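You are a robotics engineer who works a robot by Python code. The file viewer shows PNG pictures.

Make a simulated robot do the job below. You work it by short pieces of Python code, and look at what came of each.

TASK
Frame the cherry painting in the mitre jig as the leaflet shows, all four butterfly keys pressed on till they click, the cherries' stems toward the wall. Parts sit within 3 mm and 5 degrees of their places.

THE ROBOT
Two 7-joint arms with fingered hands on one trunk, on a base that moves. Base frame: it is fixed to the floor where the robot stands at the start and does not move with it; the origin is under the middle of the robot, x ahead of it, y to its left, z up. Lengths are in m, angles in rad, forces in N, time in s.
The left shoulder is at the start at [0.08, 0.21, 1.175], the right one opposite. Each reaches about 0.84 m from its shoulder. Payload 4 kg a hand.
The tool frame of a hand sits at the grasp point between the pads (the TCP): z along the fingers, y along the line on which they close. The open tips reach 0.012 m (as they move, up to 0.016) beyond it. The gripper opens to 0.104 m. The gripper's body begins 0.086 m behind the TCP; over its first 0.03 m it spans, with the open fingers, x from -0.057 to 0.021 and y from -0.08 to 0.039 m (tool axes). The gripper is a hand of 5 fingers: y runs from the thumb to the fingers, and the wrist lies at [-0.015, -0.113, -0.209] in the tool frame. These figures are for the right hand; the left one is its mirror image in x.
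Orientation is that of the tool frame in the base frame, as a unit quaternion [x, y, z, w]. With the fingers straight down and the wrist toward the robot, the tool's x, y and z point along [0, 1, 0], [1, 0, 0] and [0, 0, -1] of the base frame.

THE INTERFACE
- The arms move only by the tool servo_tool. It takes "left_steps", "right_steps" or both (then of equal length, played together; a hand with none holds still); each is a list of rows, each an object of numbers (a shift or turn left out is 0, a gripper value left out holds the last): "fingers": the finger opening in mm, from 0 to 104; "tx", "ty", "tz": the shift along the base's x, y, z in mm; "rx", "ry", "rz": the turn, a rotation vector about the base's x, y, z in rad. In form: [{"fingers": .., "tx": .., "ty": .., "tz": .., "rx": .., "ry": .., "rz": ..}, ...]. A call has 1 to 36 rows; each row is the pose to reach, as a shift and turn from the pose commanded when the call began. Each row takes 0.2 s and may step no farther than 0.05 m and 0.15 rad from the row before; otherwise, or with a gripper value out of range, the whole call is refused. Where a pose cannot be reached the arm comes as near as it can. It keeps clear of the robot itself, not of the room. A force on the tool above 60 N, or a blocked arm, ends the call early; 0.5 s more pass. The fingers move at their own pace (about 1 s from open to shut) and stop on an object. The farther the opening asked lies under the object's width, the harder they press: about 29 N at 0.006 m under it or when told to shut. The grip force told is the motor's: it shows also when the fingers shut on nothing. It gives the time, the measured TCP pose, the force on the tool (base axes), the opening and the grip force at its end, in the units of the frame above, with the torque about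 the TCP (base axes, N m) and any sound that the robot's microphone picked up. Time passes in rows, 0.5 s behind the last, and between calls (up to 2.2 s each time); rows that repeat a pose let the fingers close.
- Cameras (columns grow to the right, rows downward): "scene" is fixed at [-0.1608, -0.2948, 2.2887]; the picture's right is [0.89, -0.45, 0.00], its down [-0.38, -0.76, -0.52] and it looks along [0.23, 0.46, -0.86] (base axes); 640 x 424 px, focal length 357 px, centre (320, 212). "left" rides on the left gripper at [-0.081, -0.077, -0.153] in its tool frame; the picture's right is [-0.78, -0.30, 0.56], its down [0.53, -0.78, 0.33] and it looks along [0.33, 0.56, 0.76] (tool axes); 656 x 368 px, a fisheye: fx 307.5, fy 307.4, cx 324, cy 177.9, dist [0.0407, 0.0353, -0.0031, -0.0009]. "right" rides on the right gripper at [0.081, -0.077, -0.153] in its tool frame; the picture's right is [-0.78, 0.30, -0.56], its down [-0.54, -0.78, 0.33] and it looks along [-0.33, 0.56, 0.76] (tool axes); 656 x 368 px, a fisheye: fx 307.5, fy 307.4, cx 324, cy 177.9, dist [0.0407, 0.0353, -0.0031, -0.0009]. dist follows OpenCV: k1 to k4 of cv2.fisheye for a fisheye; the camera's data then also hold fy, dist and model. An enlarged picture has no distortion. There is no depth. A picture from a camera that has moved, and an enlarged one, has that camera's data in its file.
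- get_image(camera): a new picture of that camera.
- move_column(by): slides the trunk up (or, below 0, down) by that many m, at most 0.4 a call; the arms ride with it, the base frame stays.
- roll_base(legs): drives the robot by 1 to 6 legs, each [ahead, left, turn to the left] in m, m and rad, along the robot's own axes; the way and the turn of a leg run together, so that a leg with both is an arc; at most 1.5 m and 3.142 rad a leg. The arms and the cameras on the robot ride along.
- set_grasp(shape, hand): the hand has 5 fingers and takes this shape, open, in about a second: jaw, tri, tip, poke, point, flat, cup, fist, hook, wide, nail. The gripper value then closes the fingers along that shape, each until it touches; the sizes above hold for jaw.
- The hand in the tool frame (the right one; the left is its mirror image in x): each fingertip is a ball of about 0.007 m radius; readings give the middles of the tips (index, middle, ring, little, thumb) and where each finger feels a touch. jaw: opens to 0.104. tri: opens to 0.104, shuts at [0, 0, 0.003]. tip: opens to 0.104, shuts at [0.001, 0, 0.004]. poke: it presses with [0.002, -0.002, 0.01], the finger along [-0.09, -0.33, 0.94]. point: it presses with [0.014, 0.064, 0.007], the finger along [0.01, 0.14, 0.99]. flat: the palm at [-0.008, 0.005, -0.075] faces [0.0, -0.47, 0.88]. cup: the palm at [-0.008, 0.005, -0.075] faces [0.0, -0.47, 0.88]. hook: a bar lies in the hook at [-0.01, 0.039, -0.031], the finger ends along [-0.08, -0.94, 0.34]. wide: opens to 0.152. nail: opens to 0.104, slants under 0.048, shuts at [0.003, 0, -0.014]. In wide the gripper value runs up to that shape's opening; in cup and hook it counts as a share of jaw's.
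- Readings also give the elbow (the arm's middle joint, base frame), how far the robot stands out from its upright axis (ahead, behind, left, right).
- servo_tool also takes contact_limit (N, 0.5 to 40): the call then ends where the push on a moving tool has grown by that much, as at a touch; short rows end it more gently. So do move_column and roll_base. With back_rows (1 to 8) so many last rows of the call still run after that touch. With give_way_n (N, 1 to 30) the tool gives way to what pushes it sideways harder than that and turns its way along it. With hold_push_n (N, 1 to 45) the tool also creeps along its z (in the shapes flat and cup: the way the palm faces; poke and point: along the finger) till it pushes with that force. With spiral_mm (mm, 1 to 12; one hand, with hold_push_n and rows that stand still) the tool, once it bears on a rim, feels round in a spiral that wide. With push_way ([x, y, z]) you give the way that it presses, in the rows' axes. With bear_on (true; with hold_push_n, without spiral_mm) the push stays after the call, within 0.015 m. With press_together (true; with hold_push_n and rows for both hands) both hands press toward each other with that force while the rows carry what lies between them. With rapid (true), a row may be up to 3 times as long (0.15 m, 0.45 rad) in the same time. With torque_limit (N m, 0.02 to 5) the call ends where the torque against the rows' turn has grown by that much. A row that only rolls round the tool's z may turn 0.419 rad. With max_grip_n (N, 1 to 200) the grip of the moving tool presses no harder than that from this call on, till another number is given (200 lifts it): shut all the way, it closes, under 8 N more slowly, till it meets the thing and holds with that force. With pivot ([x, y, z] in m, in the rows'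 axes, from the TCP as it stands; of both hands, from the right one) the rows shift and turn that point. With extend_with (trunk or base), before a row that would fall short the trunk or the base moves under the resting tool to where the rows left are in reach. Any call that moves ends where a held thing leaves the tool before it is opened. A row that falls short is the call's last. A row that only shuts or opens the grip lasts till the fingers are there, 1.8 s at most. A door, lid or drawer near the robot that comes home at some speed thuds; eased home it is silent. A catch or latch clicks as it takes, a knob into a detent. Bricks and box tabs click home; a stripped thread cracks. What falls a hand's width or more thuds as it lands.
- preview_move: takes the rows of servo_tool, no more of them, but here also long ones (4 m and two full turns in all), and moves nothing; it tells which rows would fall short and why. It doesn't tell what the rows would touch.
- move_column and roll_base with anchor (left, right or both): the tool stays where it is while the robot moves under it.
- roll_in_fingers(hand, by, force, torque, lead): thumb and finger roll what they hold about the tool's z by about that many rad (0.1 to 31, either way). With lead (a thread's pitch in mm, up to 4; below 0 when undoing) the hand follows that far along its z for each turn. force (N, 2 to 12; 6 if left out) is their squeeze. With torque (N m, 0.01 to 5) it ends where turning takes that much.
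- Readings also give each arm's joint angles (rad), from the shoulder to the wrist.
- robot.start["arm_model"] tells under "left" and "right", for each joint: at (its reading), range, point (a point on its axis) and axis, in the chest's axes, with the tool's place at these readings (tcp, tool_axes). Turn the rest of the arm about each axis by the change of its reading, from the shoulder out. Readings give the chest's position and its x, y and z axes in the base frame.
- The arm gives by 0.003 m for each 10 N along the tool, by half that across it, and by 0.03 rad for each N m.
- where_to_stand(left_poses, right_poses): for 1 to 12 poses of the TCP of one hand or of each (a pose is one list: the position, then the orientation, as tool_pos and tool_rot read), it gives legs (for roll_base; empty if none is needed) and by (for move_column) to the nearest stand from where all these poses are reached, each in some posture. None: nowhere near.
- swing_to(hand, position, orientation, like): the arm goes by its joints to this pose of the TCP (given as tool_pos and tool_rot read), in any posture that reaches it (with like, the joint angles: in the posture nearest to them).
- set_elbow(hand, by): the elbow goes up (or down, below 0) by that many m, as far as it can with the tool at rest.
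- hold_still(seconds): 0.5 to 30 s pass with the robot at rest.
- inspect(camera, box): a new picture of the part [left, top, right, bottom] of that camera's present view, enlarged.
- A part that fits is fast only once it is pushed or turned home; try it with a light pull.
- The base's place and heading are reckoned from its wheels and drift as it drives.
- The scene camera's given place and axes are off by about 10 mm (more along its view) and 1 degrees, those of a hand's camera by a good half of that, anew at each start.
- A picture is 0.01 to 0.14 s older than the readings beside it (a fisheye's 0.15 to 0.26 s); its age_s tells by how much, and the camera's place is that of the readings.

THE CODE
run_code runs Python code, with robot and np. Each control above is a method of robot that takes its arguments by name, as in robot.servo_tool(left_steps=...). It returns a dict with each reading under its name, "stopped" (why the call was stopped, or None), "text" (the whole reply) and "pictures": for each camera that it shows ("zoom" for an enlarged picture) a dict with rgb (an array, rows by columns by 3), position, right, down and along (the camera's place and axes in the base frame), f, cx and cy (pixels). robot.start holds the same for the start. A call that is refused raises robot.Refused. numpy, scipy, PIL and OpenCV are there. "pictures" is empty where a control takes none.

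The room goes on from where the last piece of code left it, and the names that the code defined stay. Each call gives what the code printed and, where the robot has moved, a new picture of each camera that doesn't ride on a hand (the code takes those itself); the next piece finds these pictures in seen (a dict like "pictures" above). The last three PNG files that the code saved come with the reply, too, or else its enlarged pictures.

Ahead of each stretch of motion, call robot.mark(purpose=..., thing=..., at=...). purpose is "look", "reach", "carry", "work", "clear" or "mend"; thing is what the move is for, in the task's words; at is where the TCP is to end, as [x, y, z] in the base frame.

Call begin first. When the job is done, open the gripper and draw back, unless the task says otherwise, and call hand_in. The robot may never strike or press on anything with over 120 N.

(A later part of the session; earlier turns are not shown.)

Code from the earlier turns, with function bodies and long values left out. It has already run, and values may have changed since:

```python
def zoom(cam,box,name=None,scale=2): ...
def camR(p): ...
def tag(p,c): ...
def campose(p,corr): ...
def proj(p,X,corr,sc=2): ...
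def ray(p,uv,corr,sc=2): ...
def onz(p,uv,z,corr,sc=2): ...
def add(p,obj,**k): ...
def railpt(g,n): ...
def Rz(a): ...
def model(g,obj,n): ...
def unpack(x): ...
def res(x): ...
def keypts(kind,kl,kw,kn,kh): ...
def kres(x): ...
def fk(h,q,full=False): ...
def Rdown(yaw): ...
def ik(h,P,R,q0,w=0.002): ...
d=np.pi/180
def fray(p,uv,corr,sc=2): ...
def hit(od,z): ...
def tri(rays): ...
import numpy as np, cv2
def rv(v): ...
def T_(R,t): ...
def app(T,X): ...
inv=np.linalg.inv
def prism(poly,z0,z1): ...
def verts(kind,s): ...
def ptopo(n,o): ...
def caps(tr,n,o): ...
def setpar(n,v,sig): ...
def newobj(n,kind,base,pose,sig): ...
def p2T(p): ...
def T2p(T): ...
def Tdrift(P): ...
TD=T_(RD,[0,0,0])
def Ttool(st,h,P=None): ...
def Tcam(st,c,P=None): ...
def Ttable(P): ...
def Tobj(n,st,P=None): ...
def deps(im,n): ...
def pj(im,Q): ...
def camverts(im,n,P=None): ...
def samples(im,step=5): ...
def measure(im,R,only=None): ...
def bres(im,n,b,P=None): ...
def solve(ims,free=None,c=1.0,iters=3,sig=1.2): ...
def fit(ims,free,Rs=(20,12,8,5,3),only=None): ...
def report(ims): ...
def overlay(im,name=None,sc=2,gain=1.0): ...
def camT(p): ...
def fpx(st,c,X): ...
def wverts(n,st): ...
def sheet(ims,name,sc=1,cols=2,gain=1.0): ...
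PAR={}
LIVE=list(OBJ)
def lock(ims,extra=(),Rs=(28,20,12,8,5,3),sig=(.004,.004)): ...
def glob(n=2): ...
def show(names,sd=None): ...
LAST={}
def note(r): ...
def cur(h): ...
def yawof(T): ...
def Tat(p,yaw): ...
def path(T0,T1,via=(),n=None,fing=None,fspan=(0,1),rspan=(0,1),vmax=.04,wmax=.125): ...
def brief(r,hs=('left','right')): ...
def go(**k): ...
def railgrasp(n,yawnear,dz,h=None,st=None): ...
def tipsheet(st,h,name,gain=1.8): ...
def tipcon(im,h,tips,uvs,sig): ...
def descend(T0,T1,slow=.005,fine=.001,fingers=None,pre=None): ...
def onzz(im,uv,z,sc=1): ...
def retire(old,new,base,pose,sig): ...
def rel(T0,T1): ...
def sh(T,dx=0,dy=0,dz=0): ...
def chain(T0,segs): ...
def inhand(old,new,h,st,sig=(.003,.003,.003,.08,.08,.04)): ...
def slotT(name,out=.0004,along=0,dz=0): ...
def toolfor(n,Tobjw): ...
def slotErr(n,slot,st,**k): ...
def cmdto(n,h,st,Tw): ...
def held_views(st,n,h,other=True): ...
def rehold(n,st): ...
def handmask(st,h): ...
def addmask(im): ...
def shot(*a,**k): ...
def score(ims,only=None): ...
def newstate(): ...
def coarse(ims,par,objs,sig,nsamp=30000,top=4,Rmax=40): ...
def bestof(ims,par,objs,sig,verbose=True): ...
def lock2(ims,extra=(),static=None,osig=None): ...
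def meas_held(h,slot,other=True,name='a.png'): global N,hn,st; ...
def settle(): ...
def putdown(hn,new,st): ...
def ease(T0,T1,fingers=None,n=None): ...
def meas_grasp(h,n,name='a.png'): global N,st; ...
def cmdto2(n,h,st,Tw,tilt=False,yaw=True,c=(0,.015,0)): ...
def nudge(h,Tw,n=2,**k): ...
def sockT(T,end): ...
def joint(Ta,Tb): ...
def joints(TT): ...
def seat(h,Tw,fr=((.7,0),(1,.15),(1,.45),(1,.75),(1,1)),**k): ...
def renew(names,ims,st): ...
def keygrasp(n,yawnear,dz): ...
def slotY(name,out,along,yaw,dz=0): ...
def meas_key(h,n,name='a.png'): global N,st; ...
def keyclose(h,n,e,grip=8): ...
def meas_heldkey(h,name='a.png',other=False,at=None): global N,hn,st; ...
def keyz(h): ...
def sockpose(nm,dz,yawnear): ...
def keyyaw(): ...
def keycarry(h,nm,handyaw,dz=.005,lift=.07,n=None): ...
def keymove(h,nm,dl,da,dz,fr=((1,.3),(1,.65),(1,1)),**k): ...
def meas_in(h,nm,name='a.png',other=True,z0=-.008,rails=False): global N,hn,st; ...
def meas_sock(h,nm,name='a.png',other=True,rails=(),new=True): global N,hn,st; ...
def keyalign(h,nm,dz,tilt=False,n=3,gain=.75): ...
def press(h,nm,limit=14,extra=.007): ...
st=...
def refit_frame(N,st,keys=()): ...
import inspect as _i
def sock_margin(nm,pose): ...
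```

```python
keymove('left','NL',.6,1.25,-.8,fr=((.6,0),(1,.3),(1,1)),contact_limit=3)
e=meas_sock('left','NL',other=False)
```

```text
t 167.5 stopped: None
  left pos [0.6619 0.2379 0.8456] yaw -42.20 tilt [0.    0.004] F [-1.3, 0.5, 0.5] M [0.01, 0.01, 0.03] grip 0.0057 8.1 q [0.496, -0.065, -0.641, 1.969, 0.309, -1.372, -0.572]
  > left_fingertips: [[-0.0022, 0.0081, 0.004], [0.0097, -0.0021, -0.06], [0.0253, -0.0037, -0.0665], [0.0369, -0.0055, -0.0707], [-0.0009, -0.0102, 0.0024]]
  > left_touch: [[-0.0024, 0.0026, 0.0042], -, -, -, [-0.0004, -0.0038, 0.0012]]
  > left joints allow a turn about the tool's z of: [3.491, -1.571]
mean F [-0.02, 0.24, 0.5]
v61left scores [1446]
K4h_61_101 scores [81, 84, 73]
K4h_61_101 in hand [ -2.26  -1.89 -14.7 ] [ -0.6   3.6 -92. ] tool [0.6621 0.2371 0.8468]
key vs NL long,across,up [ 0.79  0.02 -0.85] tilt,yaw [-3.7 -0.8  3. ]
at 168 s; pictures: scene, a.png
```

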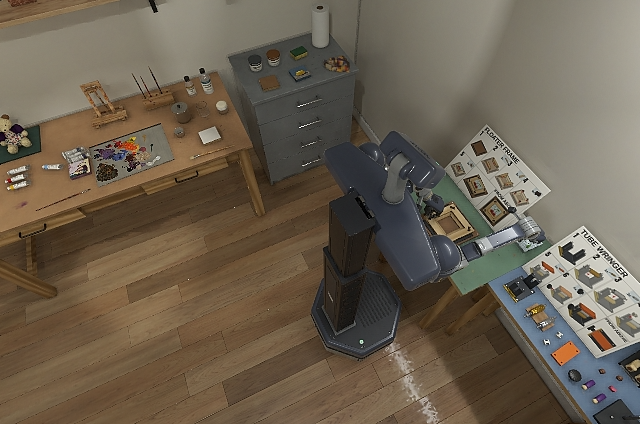

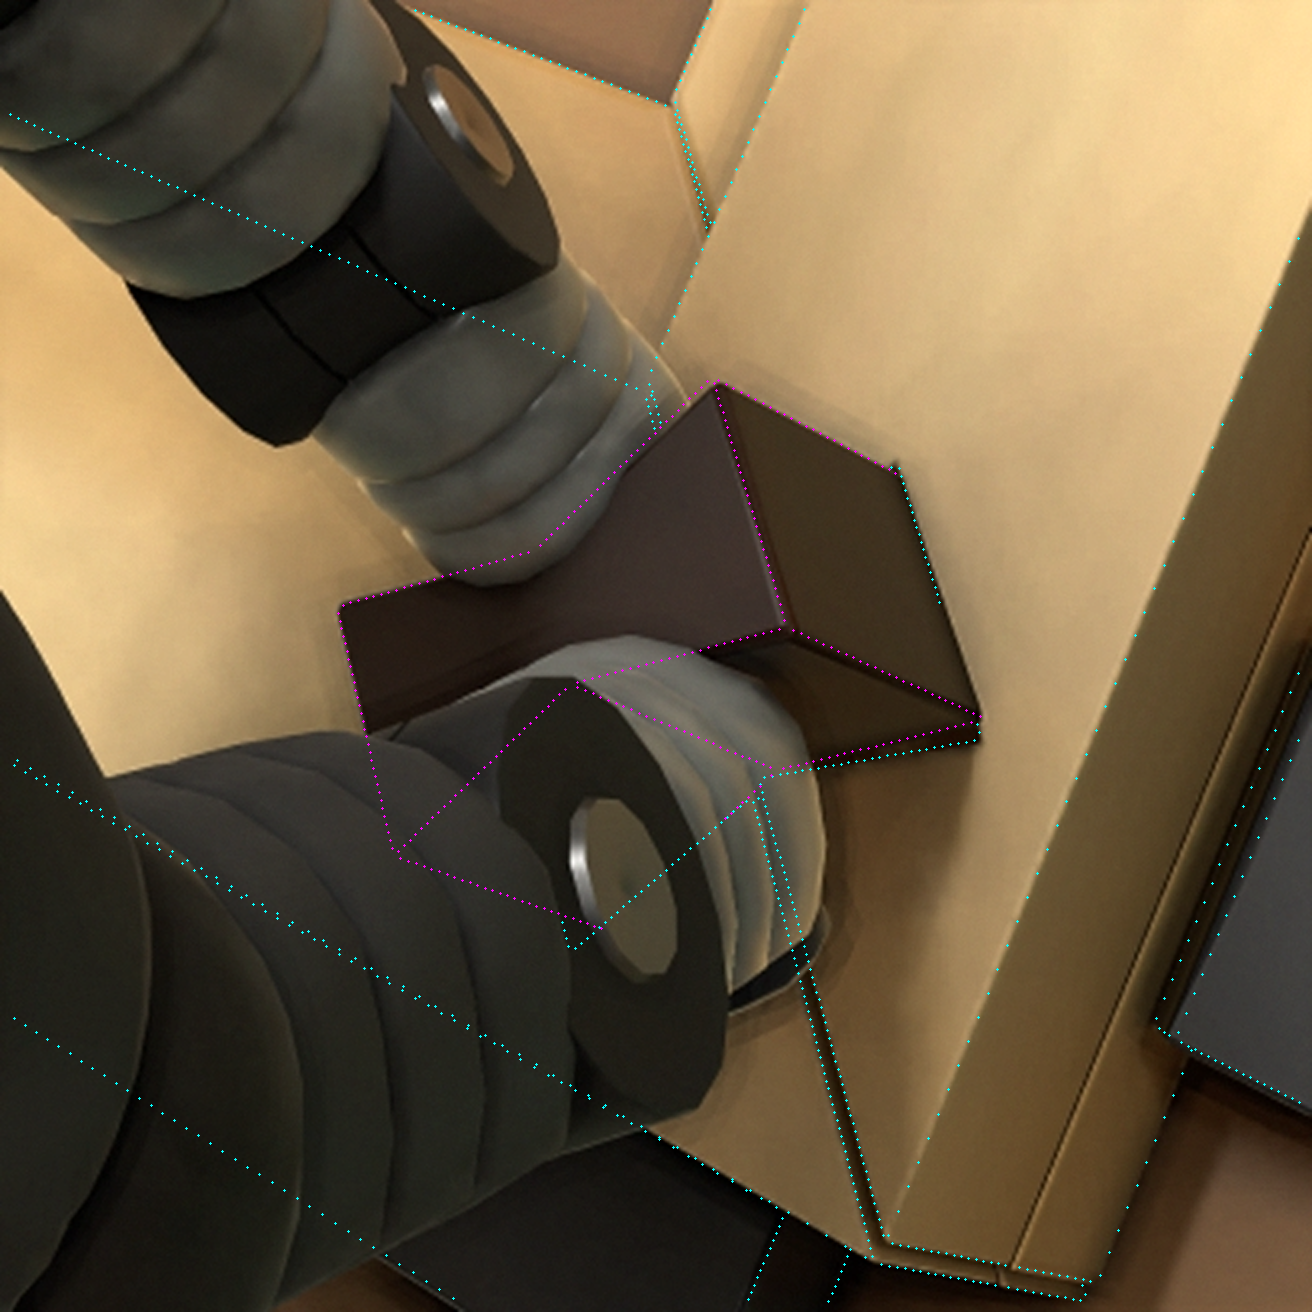

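```python
keymove('left','NL',-.45,0,-2.4,contact_limit=3)
e=meas_sock('left','NL',other=False)
```

```text
t 168.8 stopped: None
  left pos [0.6605 0.2385 0.8445] yaw -42.20 tilt [0.001 0.003] F [0.8, -1.6, 0.1] M [-0.02, 0.01, -0.01] grip 0.0056 8.4 q [0.499, -0.072, -0.635, 1.967, 0.311, -1.367, -0.583]
  > left_fingertips: [[-0.0022, 0.0081, 0.004], [0.0097, -0.0021, -0.06], [0.0253, -0.0037, -0.0665], [0.0369, -0.0055, -0.0707], [-0.0009, -0.0102, 0.0024]]
  > left_touch: [[-0.0016, 0.0028, 0.004], -, -, -, [-0.0013, -0.0041, 0.0023]]
  > left joints allow a turn about the tool's z of: [3.491, -1.571]
mean F [0.89, -0.57, 0.38]
v62left scores [1278]
K4h_62_102 scores [75, 63, 68, 64]
K4h_62_102 in hand [ -2.18  -1.82 -14.7 ] [ -0.2   0.1 -90.8] tool [0.6616 0.2376 0.8455]
key vs NL long,across,up [ 0.75 -0.71 -2.1 ] tilt,yaw [-0.4 -0.   4.2]
at 169 s; pictures: scene, a.png
```

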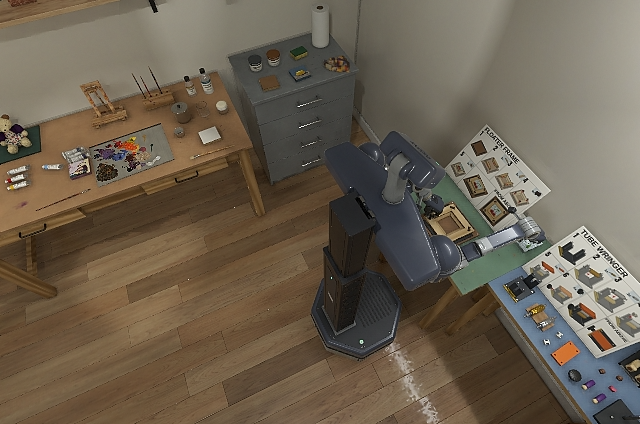

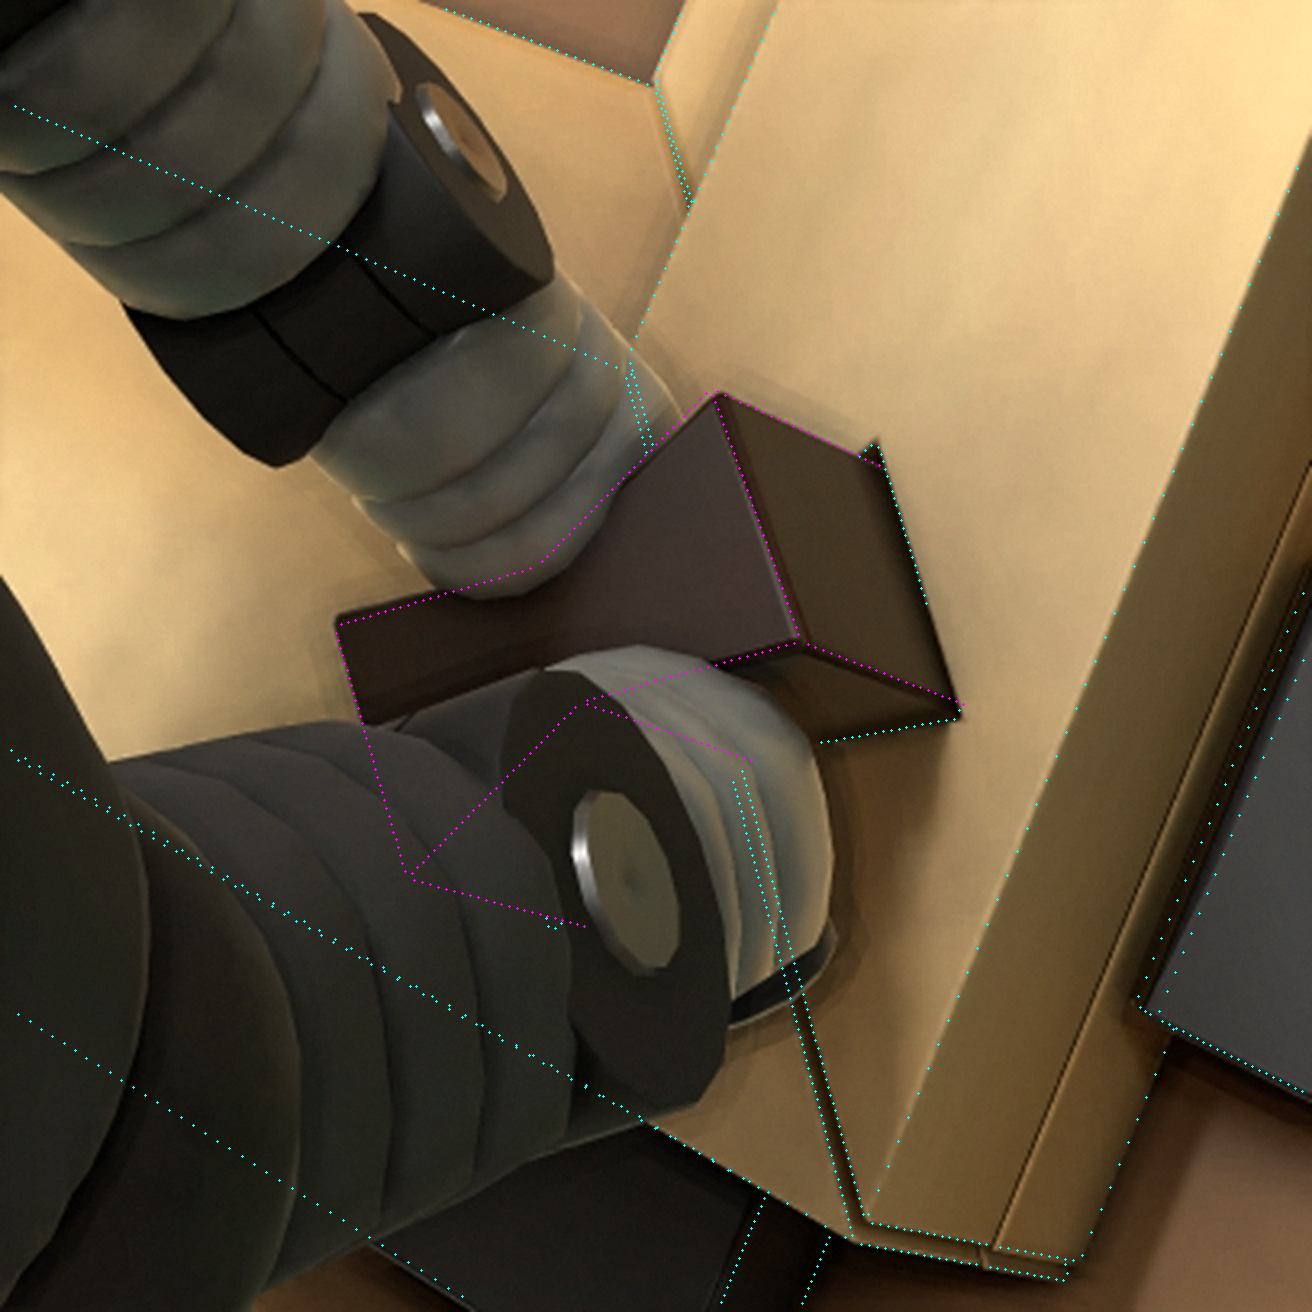

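```python
robot.mark(purpose='work',thing='butterfly key',at=list(map(float,sockpose('NL',0,0)[:3,3]+[0,0,.016])))
r=go(left_steps=[dict(fingers=15.,tz=-.6),dict(fingers=15.,tz=5.),dict(fingers=15.,tz=9.),dict(fingers=15.,tz=11.)]); settle()
e=meas_in('left','NL',other=False,z0=-.0094)
```

```text
t 171.3 stopped: None
  left pos [0.6612 0.2388 0.8563] yaw -42.20 tilt [0.    0.004] F [-0.7, 0.2, 0.1] M [0.0, 0.02, 0.01] grip 0.0131 0.2 q [0.492, -0.051, -0.641, 1.995, 0.312, -1.405, -0.555]
  > left_fingertips: [[0.0003, 0.0148, 0.0051], [0.0084, -0.0044, -0.0467], [0.0248, -0.0067, -0.0556], [0.036, -0.0087, -0.0616], [-0.0011, -0.0163, 0.0023]]
  > left joints allow a turn about the tool's z of: [3.491, -1.571]
v63left scores [1367]
KNL_63 scores [116, 115, 104, 115]
key vs NL long,across,up [-0.25 -0.41 -9.27] tilt,yaw [-2.3  1.   2.1] stands proud 6.38
at 172 s; pictures: scene, a.png
```

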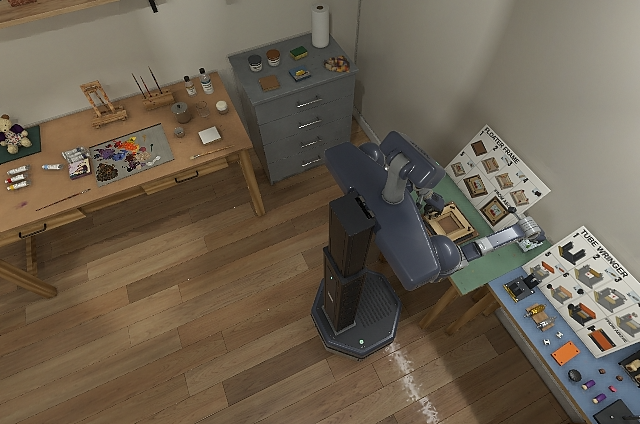

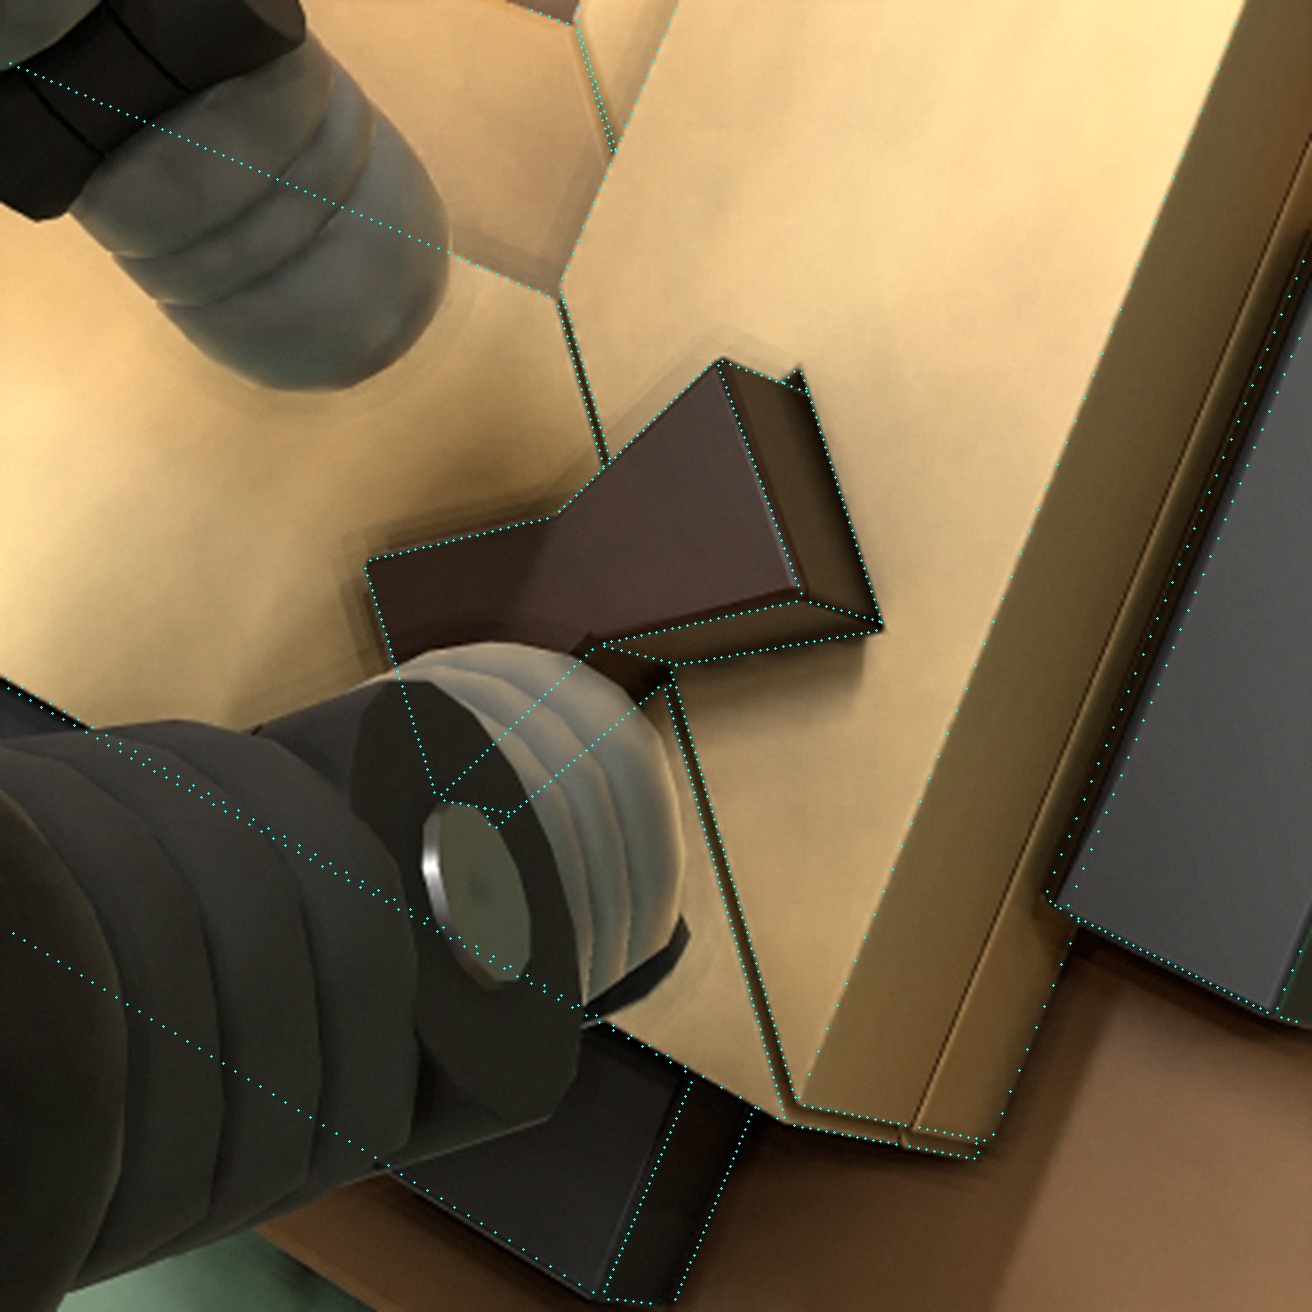

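```python
r=press('left','NL'); settle(); print(LAST['left_mean force'])
e=meas_in('left','NL',other=False,z0=-.0106)
```

```text
to contact [ 12.4802 -12.7299  -6.1772]
t 174.3 stopped: None
  left pos [0.6741 0.2243 0.8481] yaw -42.20 tilt [0.    0.004] F [-1.4, 0.6, 10.1] M [0.12, 0.21, -0.01] grip 0.014 0.1 q [0.456, 0.009, -0.672, 1.922, 0.305, -1.356, -0.487]
  > left_fingertips: [[0.0003, 0.0148, 0.0051], [0.0084, -0.0044, -0.0467], [0.0244, -0.0069, -0.0547], [0.036, -0.0087, -0.0616], [0.0001, -0.0155, 0.0029]]
  > left_touch: [-, -, -, -, [-0.0035, -0.0196, 0.0122]]
  > left joints allow a turn about the tool's z of: [3.491, -1.571]
  > heard: snap
[-1.45, 0.6, 10.33]
v64left scores [1328]
KNL_64 scores [75, 23, 75]
key vs NL long,across,up [  0.09   0.11 -10.05] tilt,yaw [-1.4 -0.5  2.7] stands proud 5.60
at 175 s; pictures: scene, a.png
```

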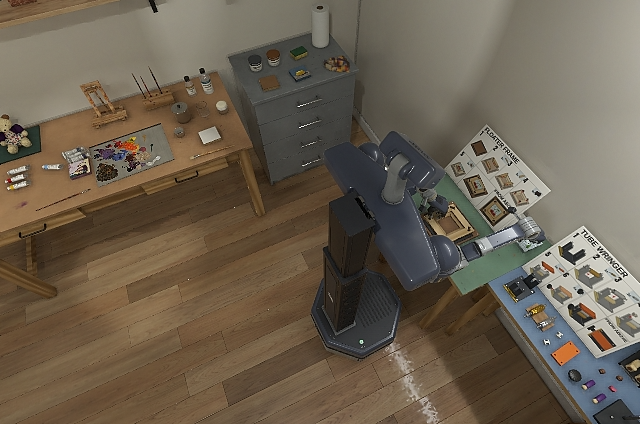

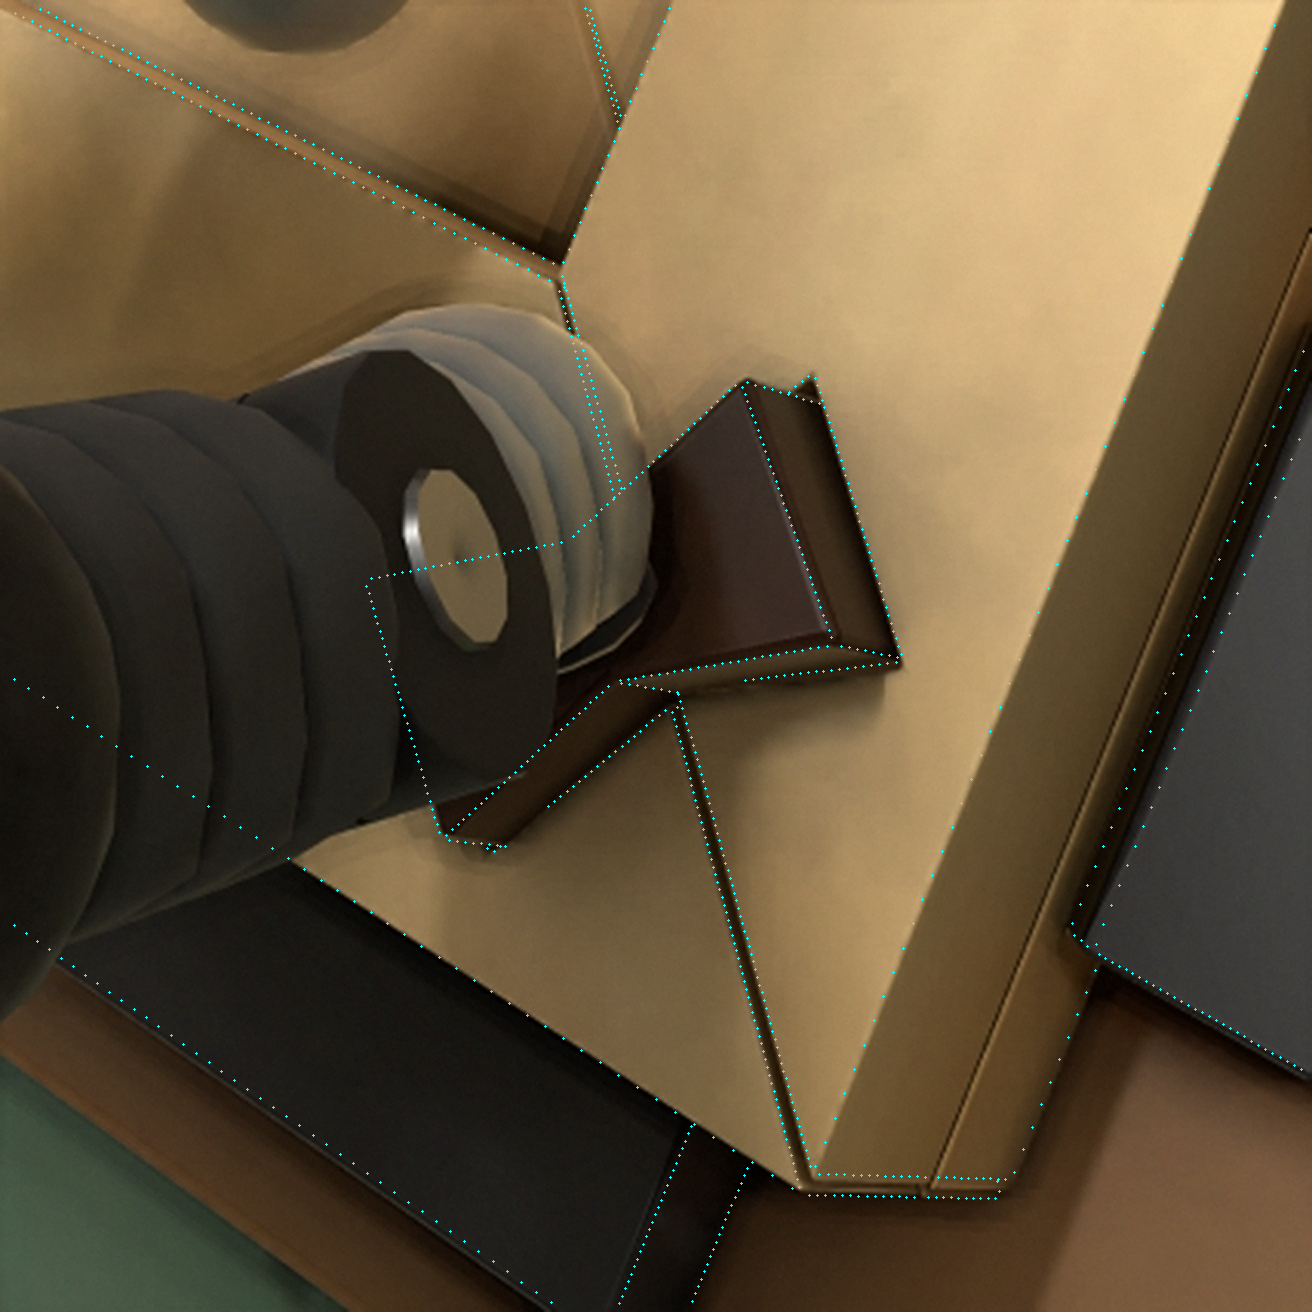

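```python
TL0=Ttool(st,'left'); TL1=Tat([0.65,0.37,0.905],-70*d)
rl=path(TL0,TL1,via=[TL0[:3,3]+[0,0,.06]],n=8,rspan=(.2,1.)); rl[0].update(tx=0.,ty=0.,tz=10.)
pv=robot.preview_move(left_steps=rl)['text']; print(pv[:200])
assert pv.startswith('every row')
robot.mark(purpose='clear',thing='butterfly key',at=list(map(float,TL1[:3,3])))
r=go(left_steps=rl); settle()
st=newstate()
N=[i for i in (shot(st,'left','J'),shot(st,'right','P'),shot(st,'right',box=[0,0,656,368]),shot(st,'left',box=[0,0,656,368])) if i]
for im in N: im['objs']=list(LIVE); im['B']={}
lock2(N); report(N); sheet(N,'a.png',cols=2,gain=1.3); print(T2p(Tobj('P',st)))
```

```text
every row is in reach
left fingertips at the last pose, as now bent (base frame): [[0.654, 0.357, 0.894], [0.655, 0.378, 0.946], [0.67, 0.387, 0.954], [0.68, 0.392, 0.961], [0.644, 0.387, 0.896]]
t 177.0 stopped: None
  left pos [0.6501 0.3701 0.8996] yaw -69.85 tilt [ 0.003 -0.006] F [0.4, 1.1, -0.2] M [0.02, -0.02, 0.01] grip 0.0138 0.0 q [0.829, 0.257, -0.482, 1.878, 0.846, -1.944, -1.182]
  > left_fingertips: [[0.0003, 0.0148, 0.0051], [0.0084, -0.0044, -0.0467], [0.0244, -0.0069, -0.0547], [0.036, -0.0087, -0.0616], [0.0001, -0.0155, 0.0029]]
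  > left joints allow a turn about the tool's z of: [2.793, -2.269]
v65left scores [1023]
v65right scores [233]
65 left 1018  Left_58:165/259(0.14) Far_49:176/277(0.26) Right_49:281/308(0.09) Near_58:223/253(0.28) J:381/616(0.47) P:26/39(0.58) KNR_45_76:32/39(0.20) KFR_53:29/37(0.23) KNL_64:34/53(0.68)
65 right 1074  P:251/495(0.21)
65 right 168  Far_49:7/11(0.51) P:40/75(0.57)
65 left 168  Left_58:14/35(0.57) Far_49:29/38(0.27) Right_49:36/43(0.30) Near_58:26/34(0.36) J:40/90(0.71) P:12/24(0.34)
[ 0.9918 -0.0523  0.8019 -0.0002  0.0003 -0.0766]
at 178 s; pictures: scene, a.png
```

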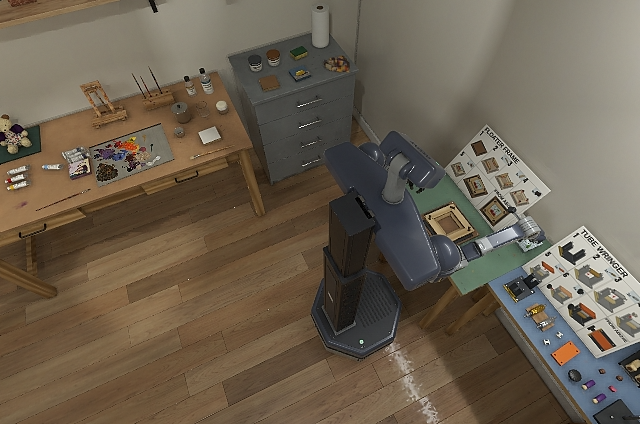

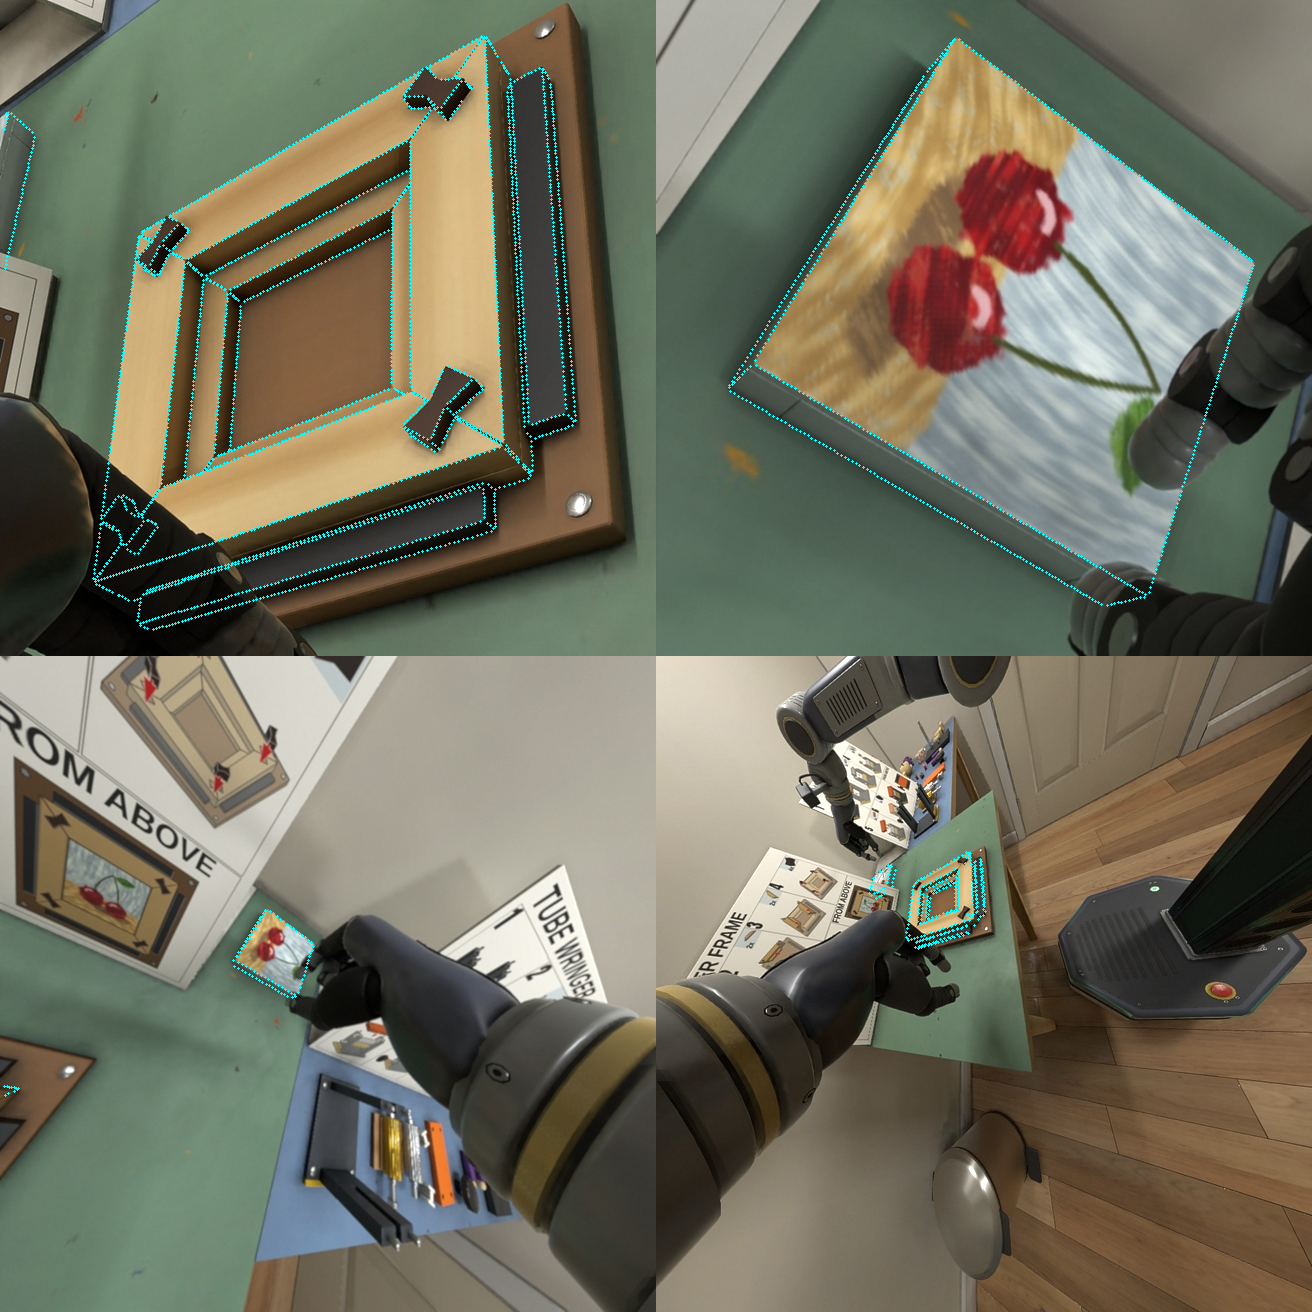

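```python
im=N[1]; print({k:(v if np.size(v)<5 else np.shape(v)) for k,v in im.items() if k not in('B',)})
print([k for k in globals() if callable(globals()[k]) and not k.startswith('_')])
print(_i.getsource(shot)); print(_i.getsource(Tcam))
```

```text
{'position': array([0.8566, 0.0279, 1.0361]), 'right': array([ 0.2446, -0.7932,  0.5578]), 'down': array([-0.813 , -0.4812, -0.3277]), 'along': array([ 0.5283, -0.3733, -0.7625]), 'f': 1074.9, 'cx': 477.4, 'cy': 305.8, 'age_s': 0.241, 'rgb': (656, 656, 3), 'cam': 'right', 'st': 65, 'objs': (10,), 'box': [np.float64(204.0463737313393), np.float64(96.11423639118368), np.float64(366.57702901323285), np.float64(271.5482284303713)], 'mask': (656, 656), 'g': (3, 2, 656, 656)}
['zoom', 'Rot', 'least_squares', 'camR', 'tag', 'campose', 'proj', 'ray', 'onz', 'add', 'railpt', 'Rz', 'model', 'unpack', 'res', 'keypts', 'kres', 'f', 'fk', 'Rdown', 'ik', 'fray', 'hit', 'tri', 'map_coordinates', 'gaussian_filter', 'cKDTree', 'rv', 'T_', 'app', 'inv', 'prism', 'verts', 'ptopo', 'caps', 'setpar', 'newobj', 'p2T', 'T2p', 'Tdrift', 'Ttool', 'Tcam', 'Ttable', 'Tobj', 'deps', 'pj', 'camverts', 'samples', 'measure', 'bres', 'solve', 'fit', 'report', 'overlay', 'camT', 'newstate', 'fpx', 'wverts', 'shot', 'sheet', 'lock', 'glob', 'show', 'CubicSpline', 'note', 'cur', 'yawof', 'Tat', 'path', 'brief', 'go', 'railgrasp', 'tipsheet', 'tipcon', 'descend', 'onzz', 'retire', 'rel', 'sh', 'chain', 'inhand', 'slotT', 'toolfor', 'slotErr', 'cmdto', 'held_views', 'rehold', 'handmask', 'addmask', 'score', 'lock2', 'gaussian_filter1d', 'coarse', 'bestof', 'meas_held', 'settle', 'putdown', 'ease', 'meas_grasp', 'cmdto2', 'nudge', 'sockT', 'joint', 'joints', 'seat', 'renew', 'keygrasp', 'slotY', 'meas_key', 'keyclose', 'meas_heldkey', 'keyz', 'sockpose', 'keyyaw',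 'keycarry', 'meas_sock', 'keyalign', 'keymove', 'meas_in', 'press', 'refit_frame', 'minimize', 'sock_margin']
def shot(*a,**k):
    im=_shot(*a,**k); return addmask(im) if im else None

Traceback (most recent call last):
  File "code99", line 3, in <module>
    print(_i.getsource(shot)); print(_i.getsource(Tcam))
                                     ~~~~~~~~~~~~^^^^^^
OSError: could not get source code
at 178 s; pictures: none, as the robot has not moved
```

```python
def pxray(im,u,v):
    T=Tcam(im['st'],im['cam']); Tn=np.c_[im['right'],im['down'],im['along']]
    # zoom axes relative to the nominal camera, corrected by the fitted camera pose
    return np.array(im['position']),Tn@np.array([(u-im['cx'])/im['f'],(v-im['cy'])/im['f'],1.])
def onplane(im,u,v,z):
    o,r=pxray(im,u,v); return o+r*(z-o[2])/r[2]
im=N[1]
print('painting top corners',[onplane(im,u-656,v,.8206).round(4) for u,v in((956,39),(1254,261),(1148,595),(755,368))])
print('model',app(Tobj('P',st),verts('pic',PAR['sh_pic']))[4:].round(4))
print('table back edge',[onplane(im,u-656,v,.802).round(4) for u,v in((1003,0),(1150,103),(1290,198))])
print('table right edge',[onplane(im,u-656,v,.802).round(4) for u,v in((1275,510),(1255,590))])
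im=N[2]
print('wringer leaflet',[ (onplane(im,u,v-656,z).round(3)) for u,v,z in((308,1047,.802),)],'floater corner',onplane(im,190,988-656,.802).round(3),onplane(im,255,888-656,.802).round(3))
o,r=pxray(im,562,866-656); print('wringer top-left at x=1.08',o+r*(1.08-o[0])/r[0])
TP=Tobj('P',st); yp=np.arctan2(TP[1,0],TP[0,0]); TJ=Tobj('J',st); yj=np.arctan2(TJ[1,0],TJ[0,0]); print(yp/d,yj/d,TJ[:3,3])
TR0=Ttool(st,'right'); Tg=Tat(app(TP,np.array([0,0,.016])),yp); Tpl=Tat(TJ[:3,3]+[0,0,.03],yj+np.pi/2)
rows=[rel(TR0,Tg),rel(TR0,sh(Tg,0,0,.05))]
for u in np.linspace(.2,1,5): rows.append(rel(TR0,Tat(Tg[:3,3]*(1-u)+Tpl[:3,3]*u+[0,0,.05],yp*(1-u)+(yj+np.pi/2)*u)))
rows.append(rel(TR0,Tpl)); print(rows[0]); print(robot.preview_move(right_steps=rows)['text'])
```

```text
painting top corners [array([ 1.0488, -0.0064,  0.8206]), array([ 1.0418, -0.111 ,  0.8206]), array([ 0.9366, -0.1034,  0.8206]), array([0.9437, 0.001 , 0.8206])]
model [[ 1.0387 -0.107   0.8206]
 [ 1.0465 -0.0055  0.8206]
 [ 0.9448  0.0023  0.8206]
 [ 0.937  -0.0992  0.8206]]
table back edge [array([ 1.0885, -0.0166,  0.802 ]), array([ 1.0885, -0.0718,  0.802 ]), array([ 1.0897, -0.1312,  0.802 ])]
table right edge [array([ 0.9831, -0.1495,  0.802 ]), array([ 0.9582, -0.1479,  0.802 ])]
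wringer leaflet [array([ 0.878, -0.155,  0.802])] floater corner [0.896 0.031 0.802] [1.091 0.027 0.802]
wringer top-left at x=1.08 [ 1.08   -0.2059  1.0847]
-4.387051606921679 -2.2777553030302835 [0.7216 0.1709 0.8141]
{'tx': 65.21320370017058, 'ty': 6.613447955996492, 'tz': -65.29508546180962, 'rx': 0.0015709913572361592, 'ry': -0.004513354352532857, 'rz': -0.0049099979865896756}
every row is in reach
right fingertips at the last pose, as now bent (base frame): [[0.721, 0.187, 0.838], [0.729, 0.168, 0.889], [0.745, 0.164, 0.897], [0.756, 0.163, 0.904], [0.719, 0.157, 0.839]]
at 178 s; pictures: scene
```

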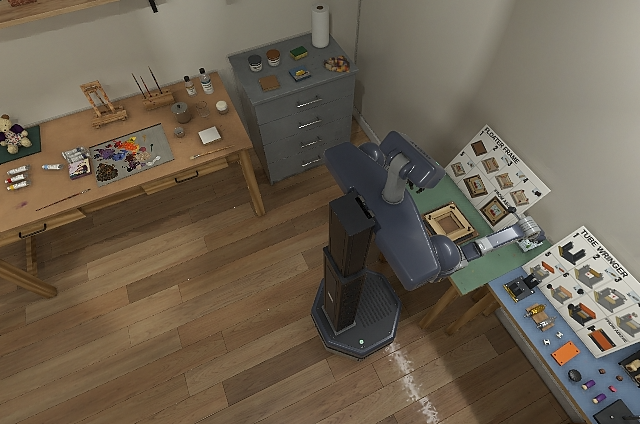

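```python
robot.mark(purpose='reach',thing='cherry painting',at=list(map(float,Tg[:3,3])))
r=note(robot.set_grasp(shape='wide',hand='right')); brief(r,['right'])
TR0=Ttool(st,'right'); Tpre=sh(Tg,0,0,.02)
rr=path(TR0,Tpre,via=[Tpre[:3,3]+[-.01,0,.04]],n=6,fing=(152,116),fspan=(0,.5))
r=go(right_steps=rr); settle()
def meas_pic(name='a.png'):
    global st,N
    st=newstate(); N=[i for i in (shot(st,'right','P'),shot(st,'right',box=[0,0,400,368])) if i]
    for im in N: im['objs']=list(LIVE); im['B']={}
    lock2(N); report(N); e=T2p(inv(Tobj('P',st))@Ttool(st,'right')@TD); print('tool in P',(e[:3]*1000).round(1),(e[3:]/d).round(1))
    ft=app(inv(Tobj('P',st))@Ttool(st,'right'),np.array(LAST['right_fingertips'])); print('tips in P',(ft*1000).round(1)); sheet(N,name,cols=2,gain=1.3); return e
e=meas_pic()
```

```text
t 178.4 stopped: None
  right pos [ 0.9279 -0.0581  0.8816] yaw -4.05 tilt [-0.003 -0.003] F [0.2, -1.0, -0.1] M [-0.01, 0.01, 0.02] grip 0.1476 0.0 q [-0.152, 0.735, 0.307, 1.122, -0.166, -1.185, -0.075]
  > right_fingertips: [[0.0044, 0.0788, -0.0111], [-0.0108, 0.081, -0.0121], [-0.0285, 0.0787, -0.0141], [-0.0474, 0.0693, -0.0292], [-0.0016, -0.0813, -0.012]]
t 180.3 stopped: None
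  right pos [ 0.9916 -0.0517  0.8363] yaw -4.46 tilt [ 0.004 -0.002] F [0.8, -0.2, 0.0] M [0.02, 0.02, -0.01] grip 0.1158 3.1 q [-0.091, 0.93, 0.281, 0.616, -0.223, -0.874, -0.002]
  > right_fingertips: [[0.006, 0.0629, 0.0008], [-0.011, 0.0641, 0.0002], [-0.0274, 0.0655, -0.0028], [-0.0436, 0.0633, -0.0235], [0.0001, -0.066, -0.0019]]
  > right joints allow a turn about the tool's z of: [0.698, -0.698]
v66right scores [304]
66 right 794  P:267/511(0.16)
66 right 322  P:110/205(0.28)
tool in P [-1.8  0.1 34.3] [-0.1 -0.4 -0.1]
tips in P [[ 62.7   5.8  35.9]
 [ 62.7 -11.4  33.1]
 [ 63.6 -27.5  37.6]
 [ 61.2 -43.7  58.3]
 [-68.3   0.3  35.1]]
at 181 s; pictures: scene, a.png
```

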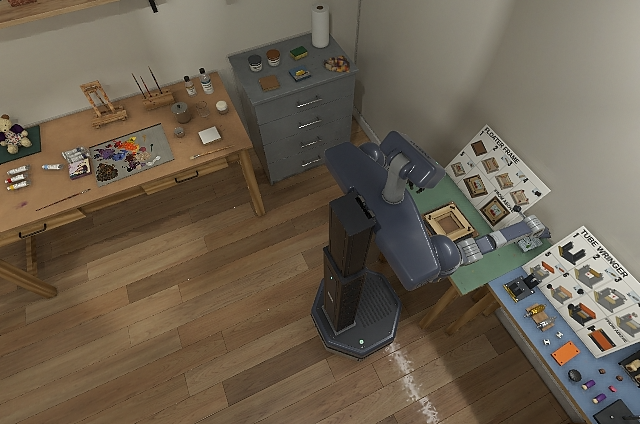

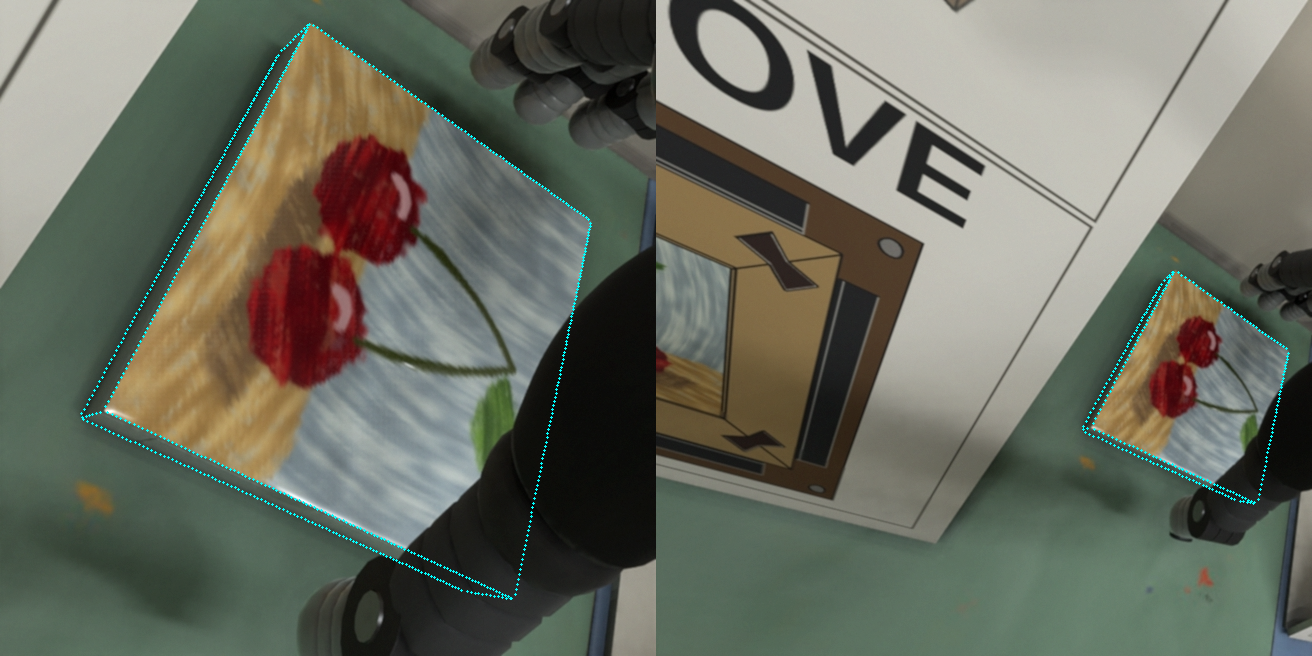

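```python
r=go(right_steps=[dict(tx=2.,tz=-6.),dict(tx=2.3,tz=-13.),dict(tx=2.3,tz=-17.)],contact_limit=5); settle()
e=meas_pic()
```

```text
t 182.3 stopped: None
  right pos [ 0.9927 -0.0514  0.8195] yaw -4.46 tilt [ 0.003 -0.   ] F [-0.8, -0.3, 0.2] M [-0.02, -0.01, 0.04] grip 0.114 0.1 q [-0.08, 0.937, 0.278, 0.546, -0.23, -0.813, 0.01]
  > right_fingertips: [[0.0059, 0.0645, -0.0012], [-0.0113, 0.0645, 0.0016], [-0.0274, 0.0655, -0.0028], [-0.0436, 0.0633, -0.0235], [0.0001, -0.0665, -0.0013]]
  > right joints allow a turn about the tool's z of: [0.698, -0.524]
v67right scores [290]
67 right 749  P:263/515(0.14)
67 right 322  P:110/218(0.25)
tool in P [-0.2  0.6 17.7] [-0.1 -0.4 -0.2]
tips in P [[ 64.3   6.3  19.4]
 [ 64.3 -10.9  16.6]
 [ 65.2 -27.   21. ]
 [ 62.9 -43.1  41.8]
 [-66.7   0.9  18.6]]
at 183 s; pictures: scene, a.png
```

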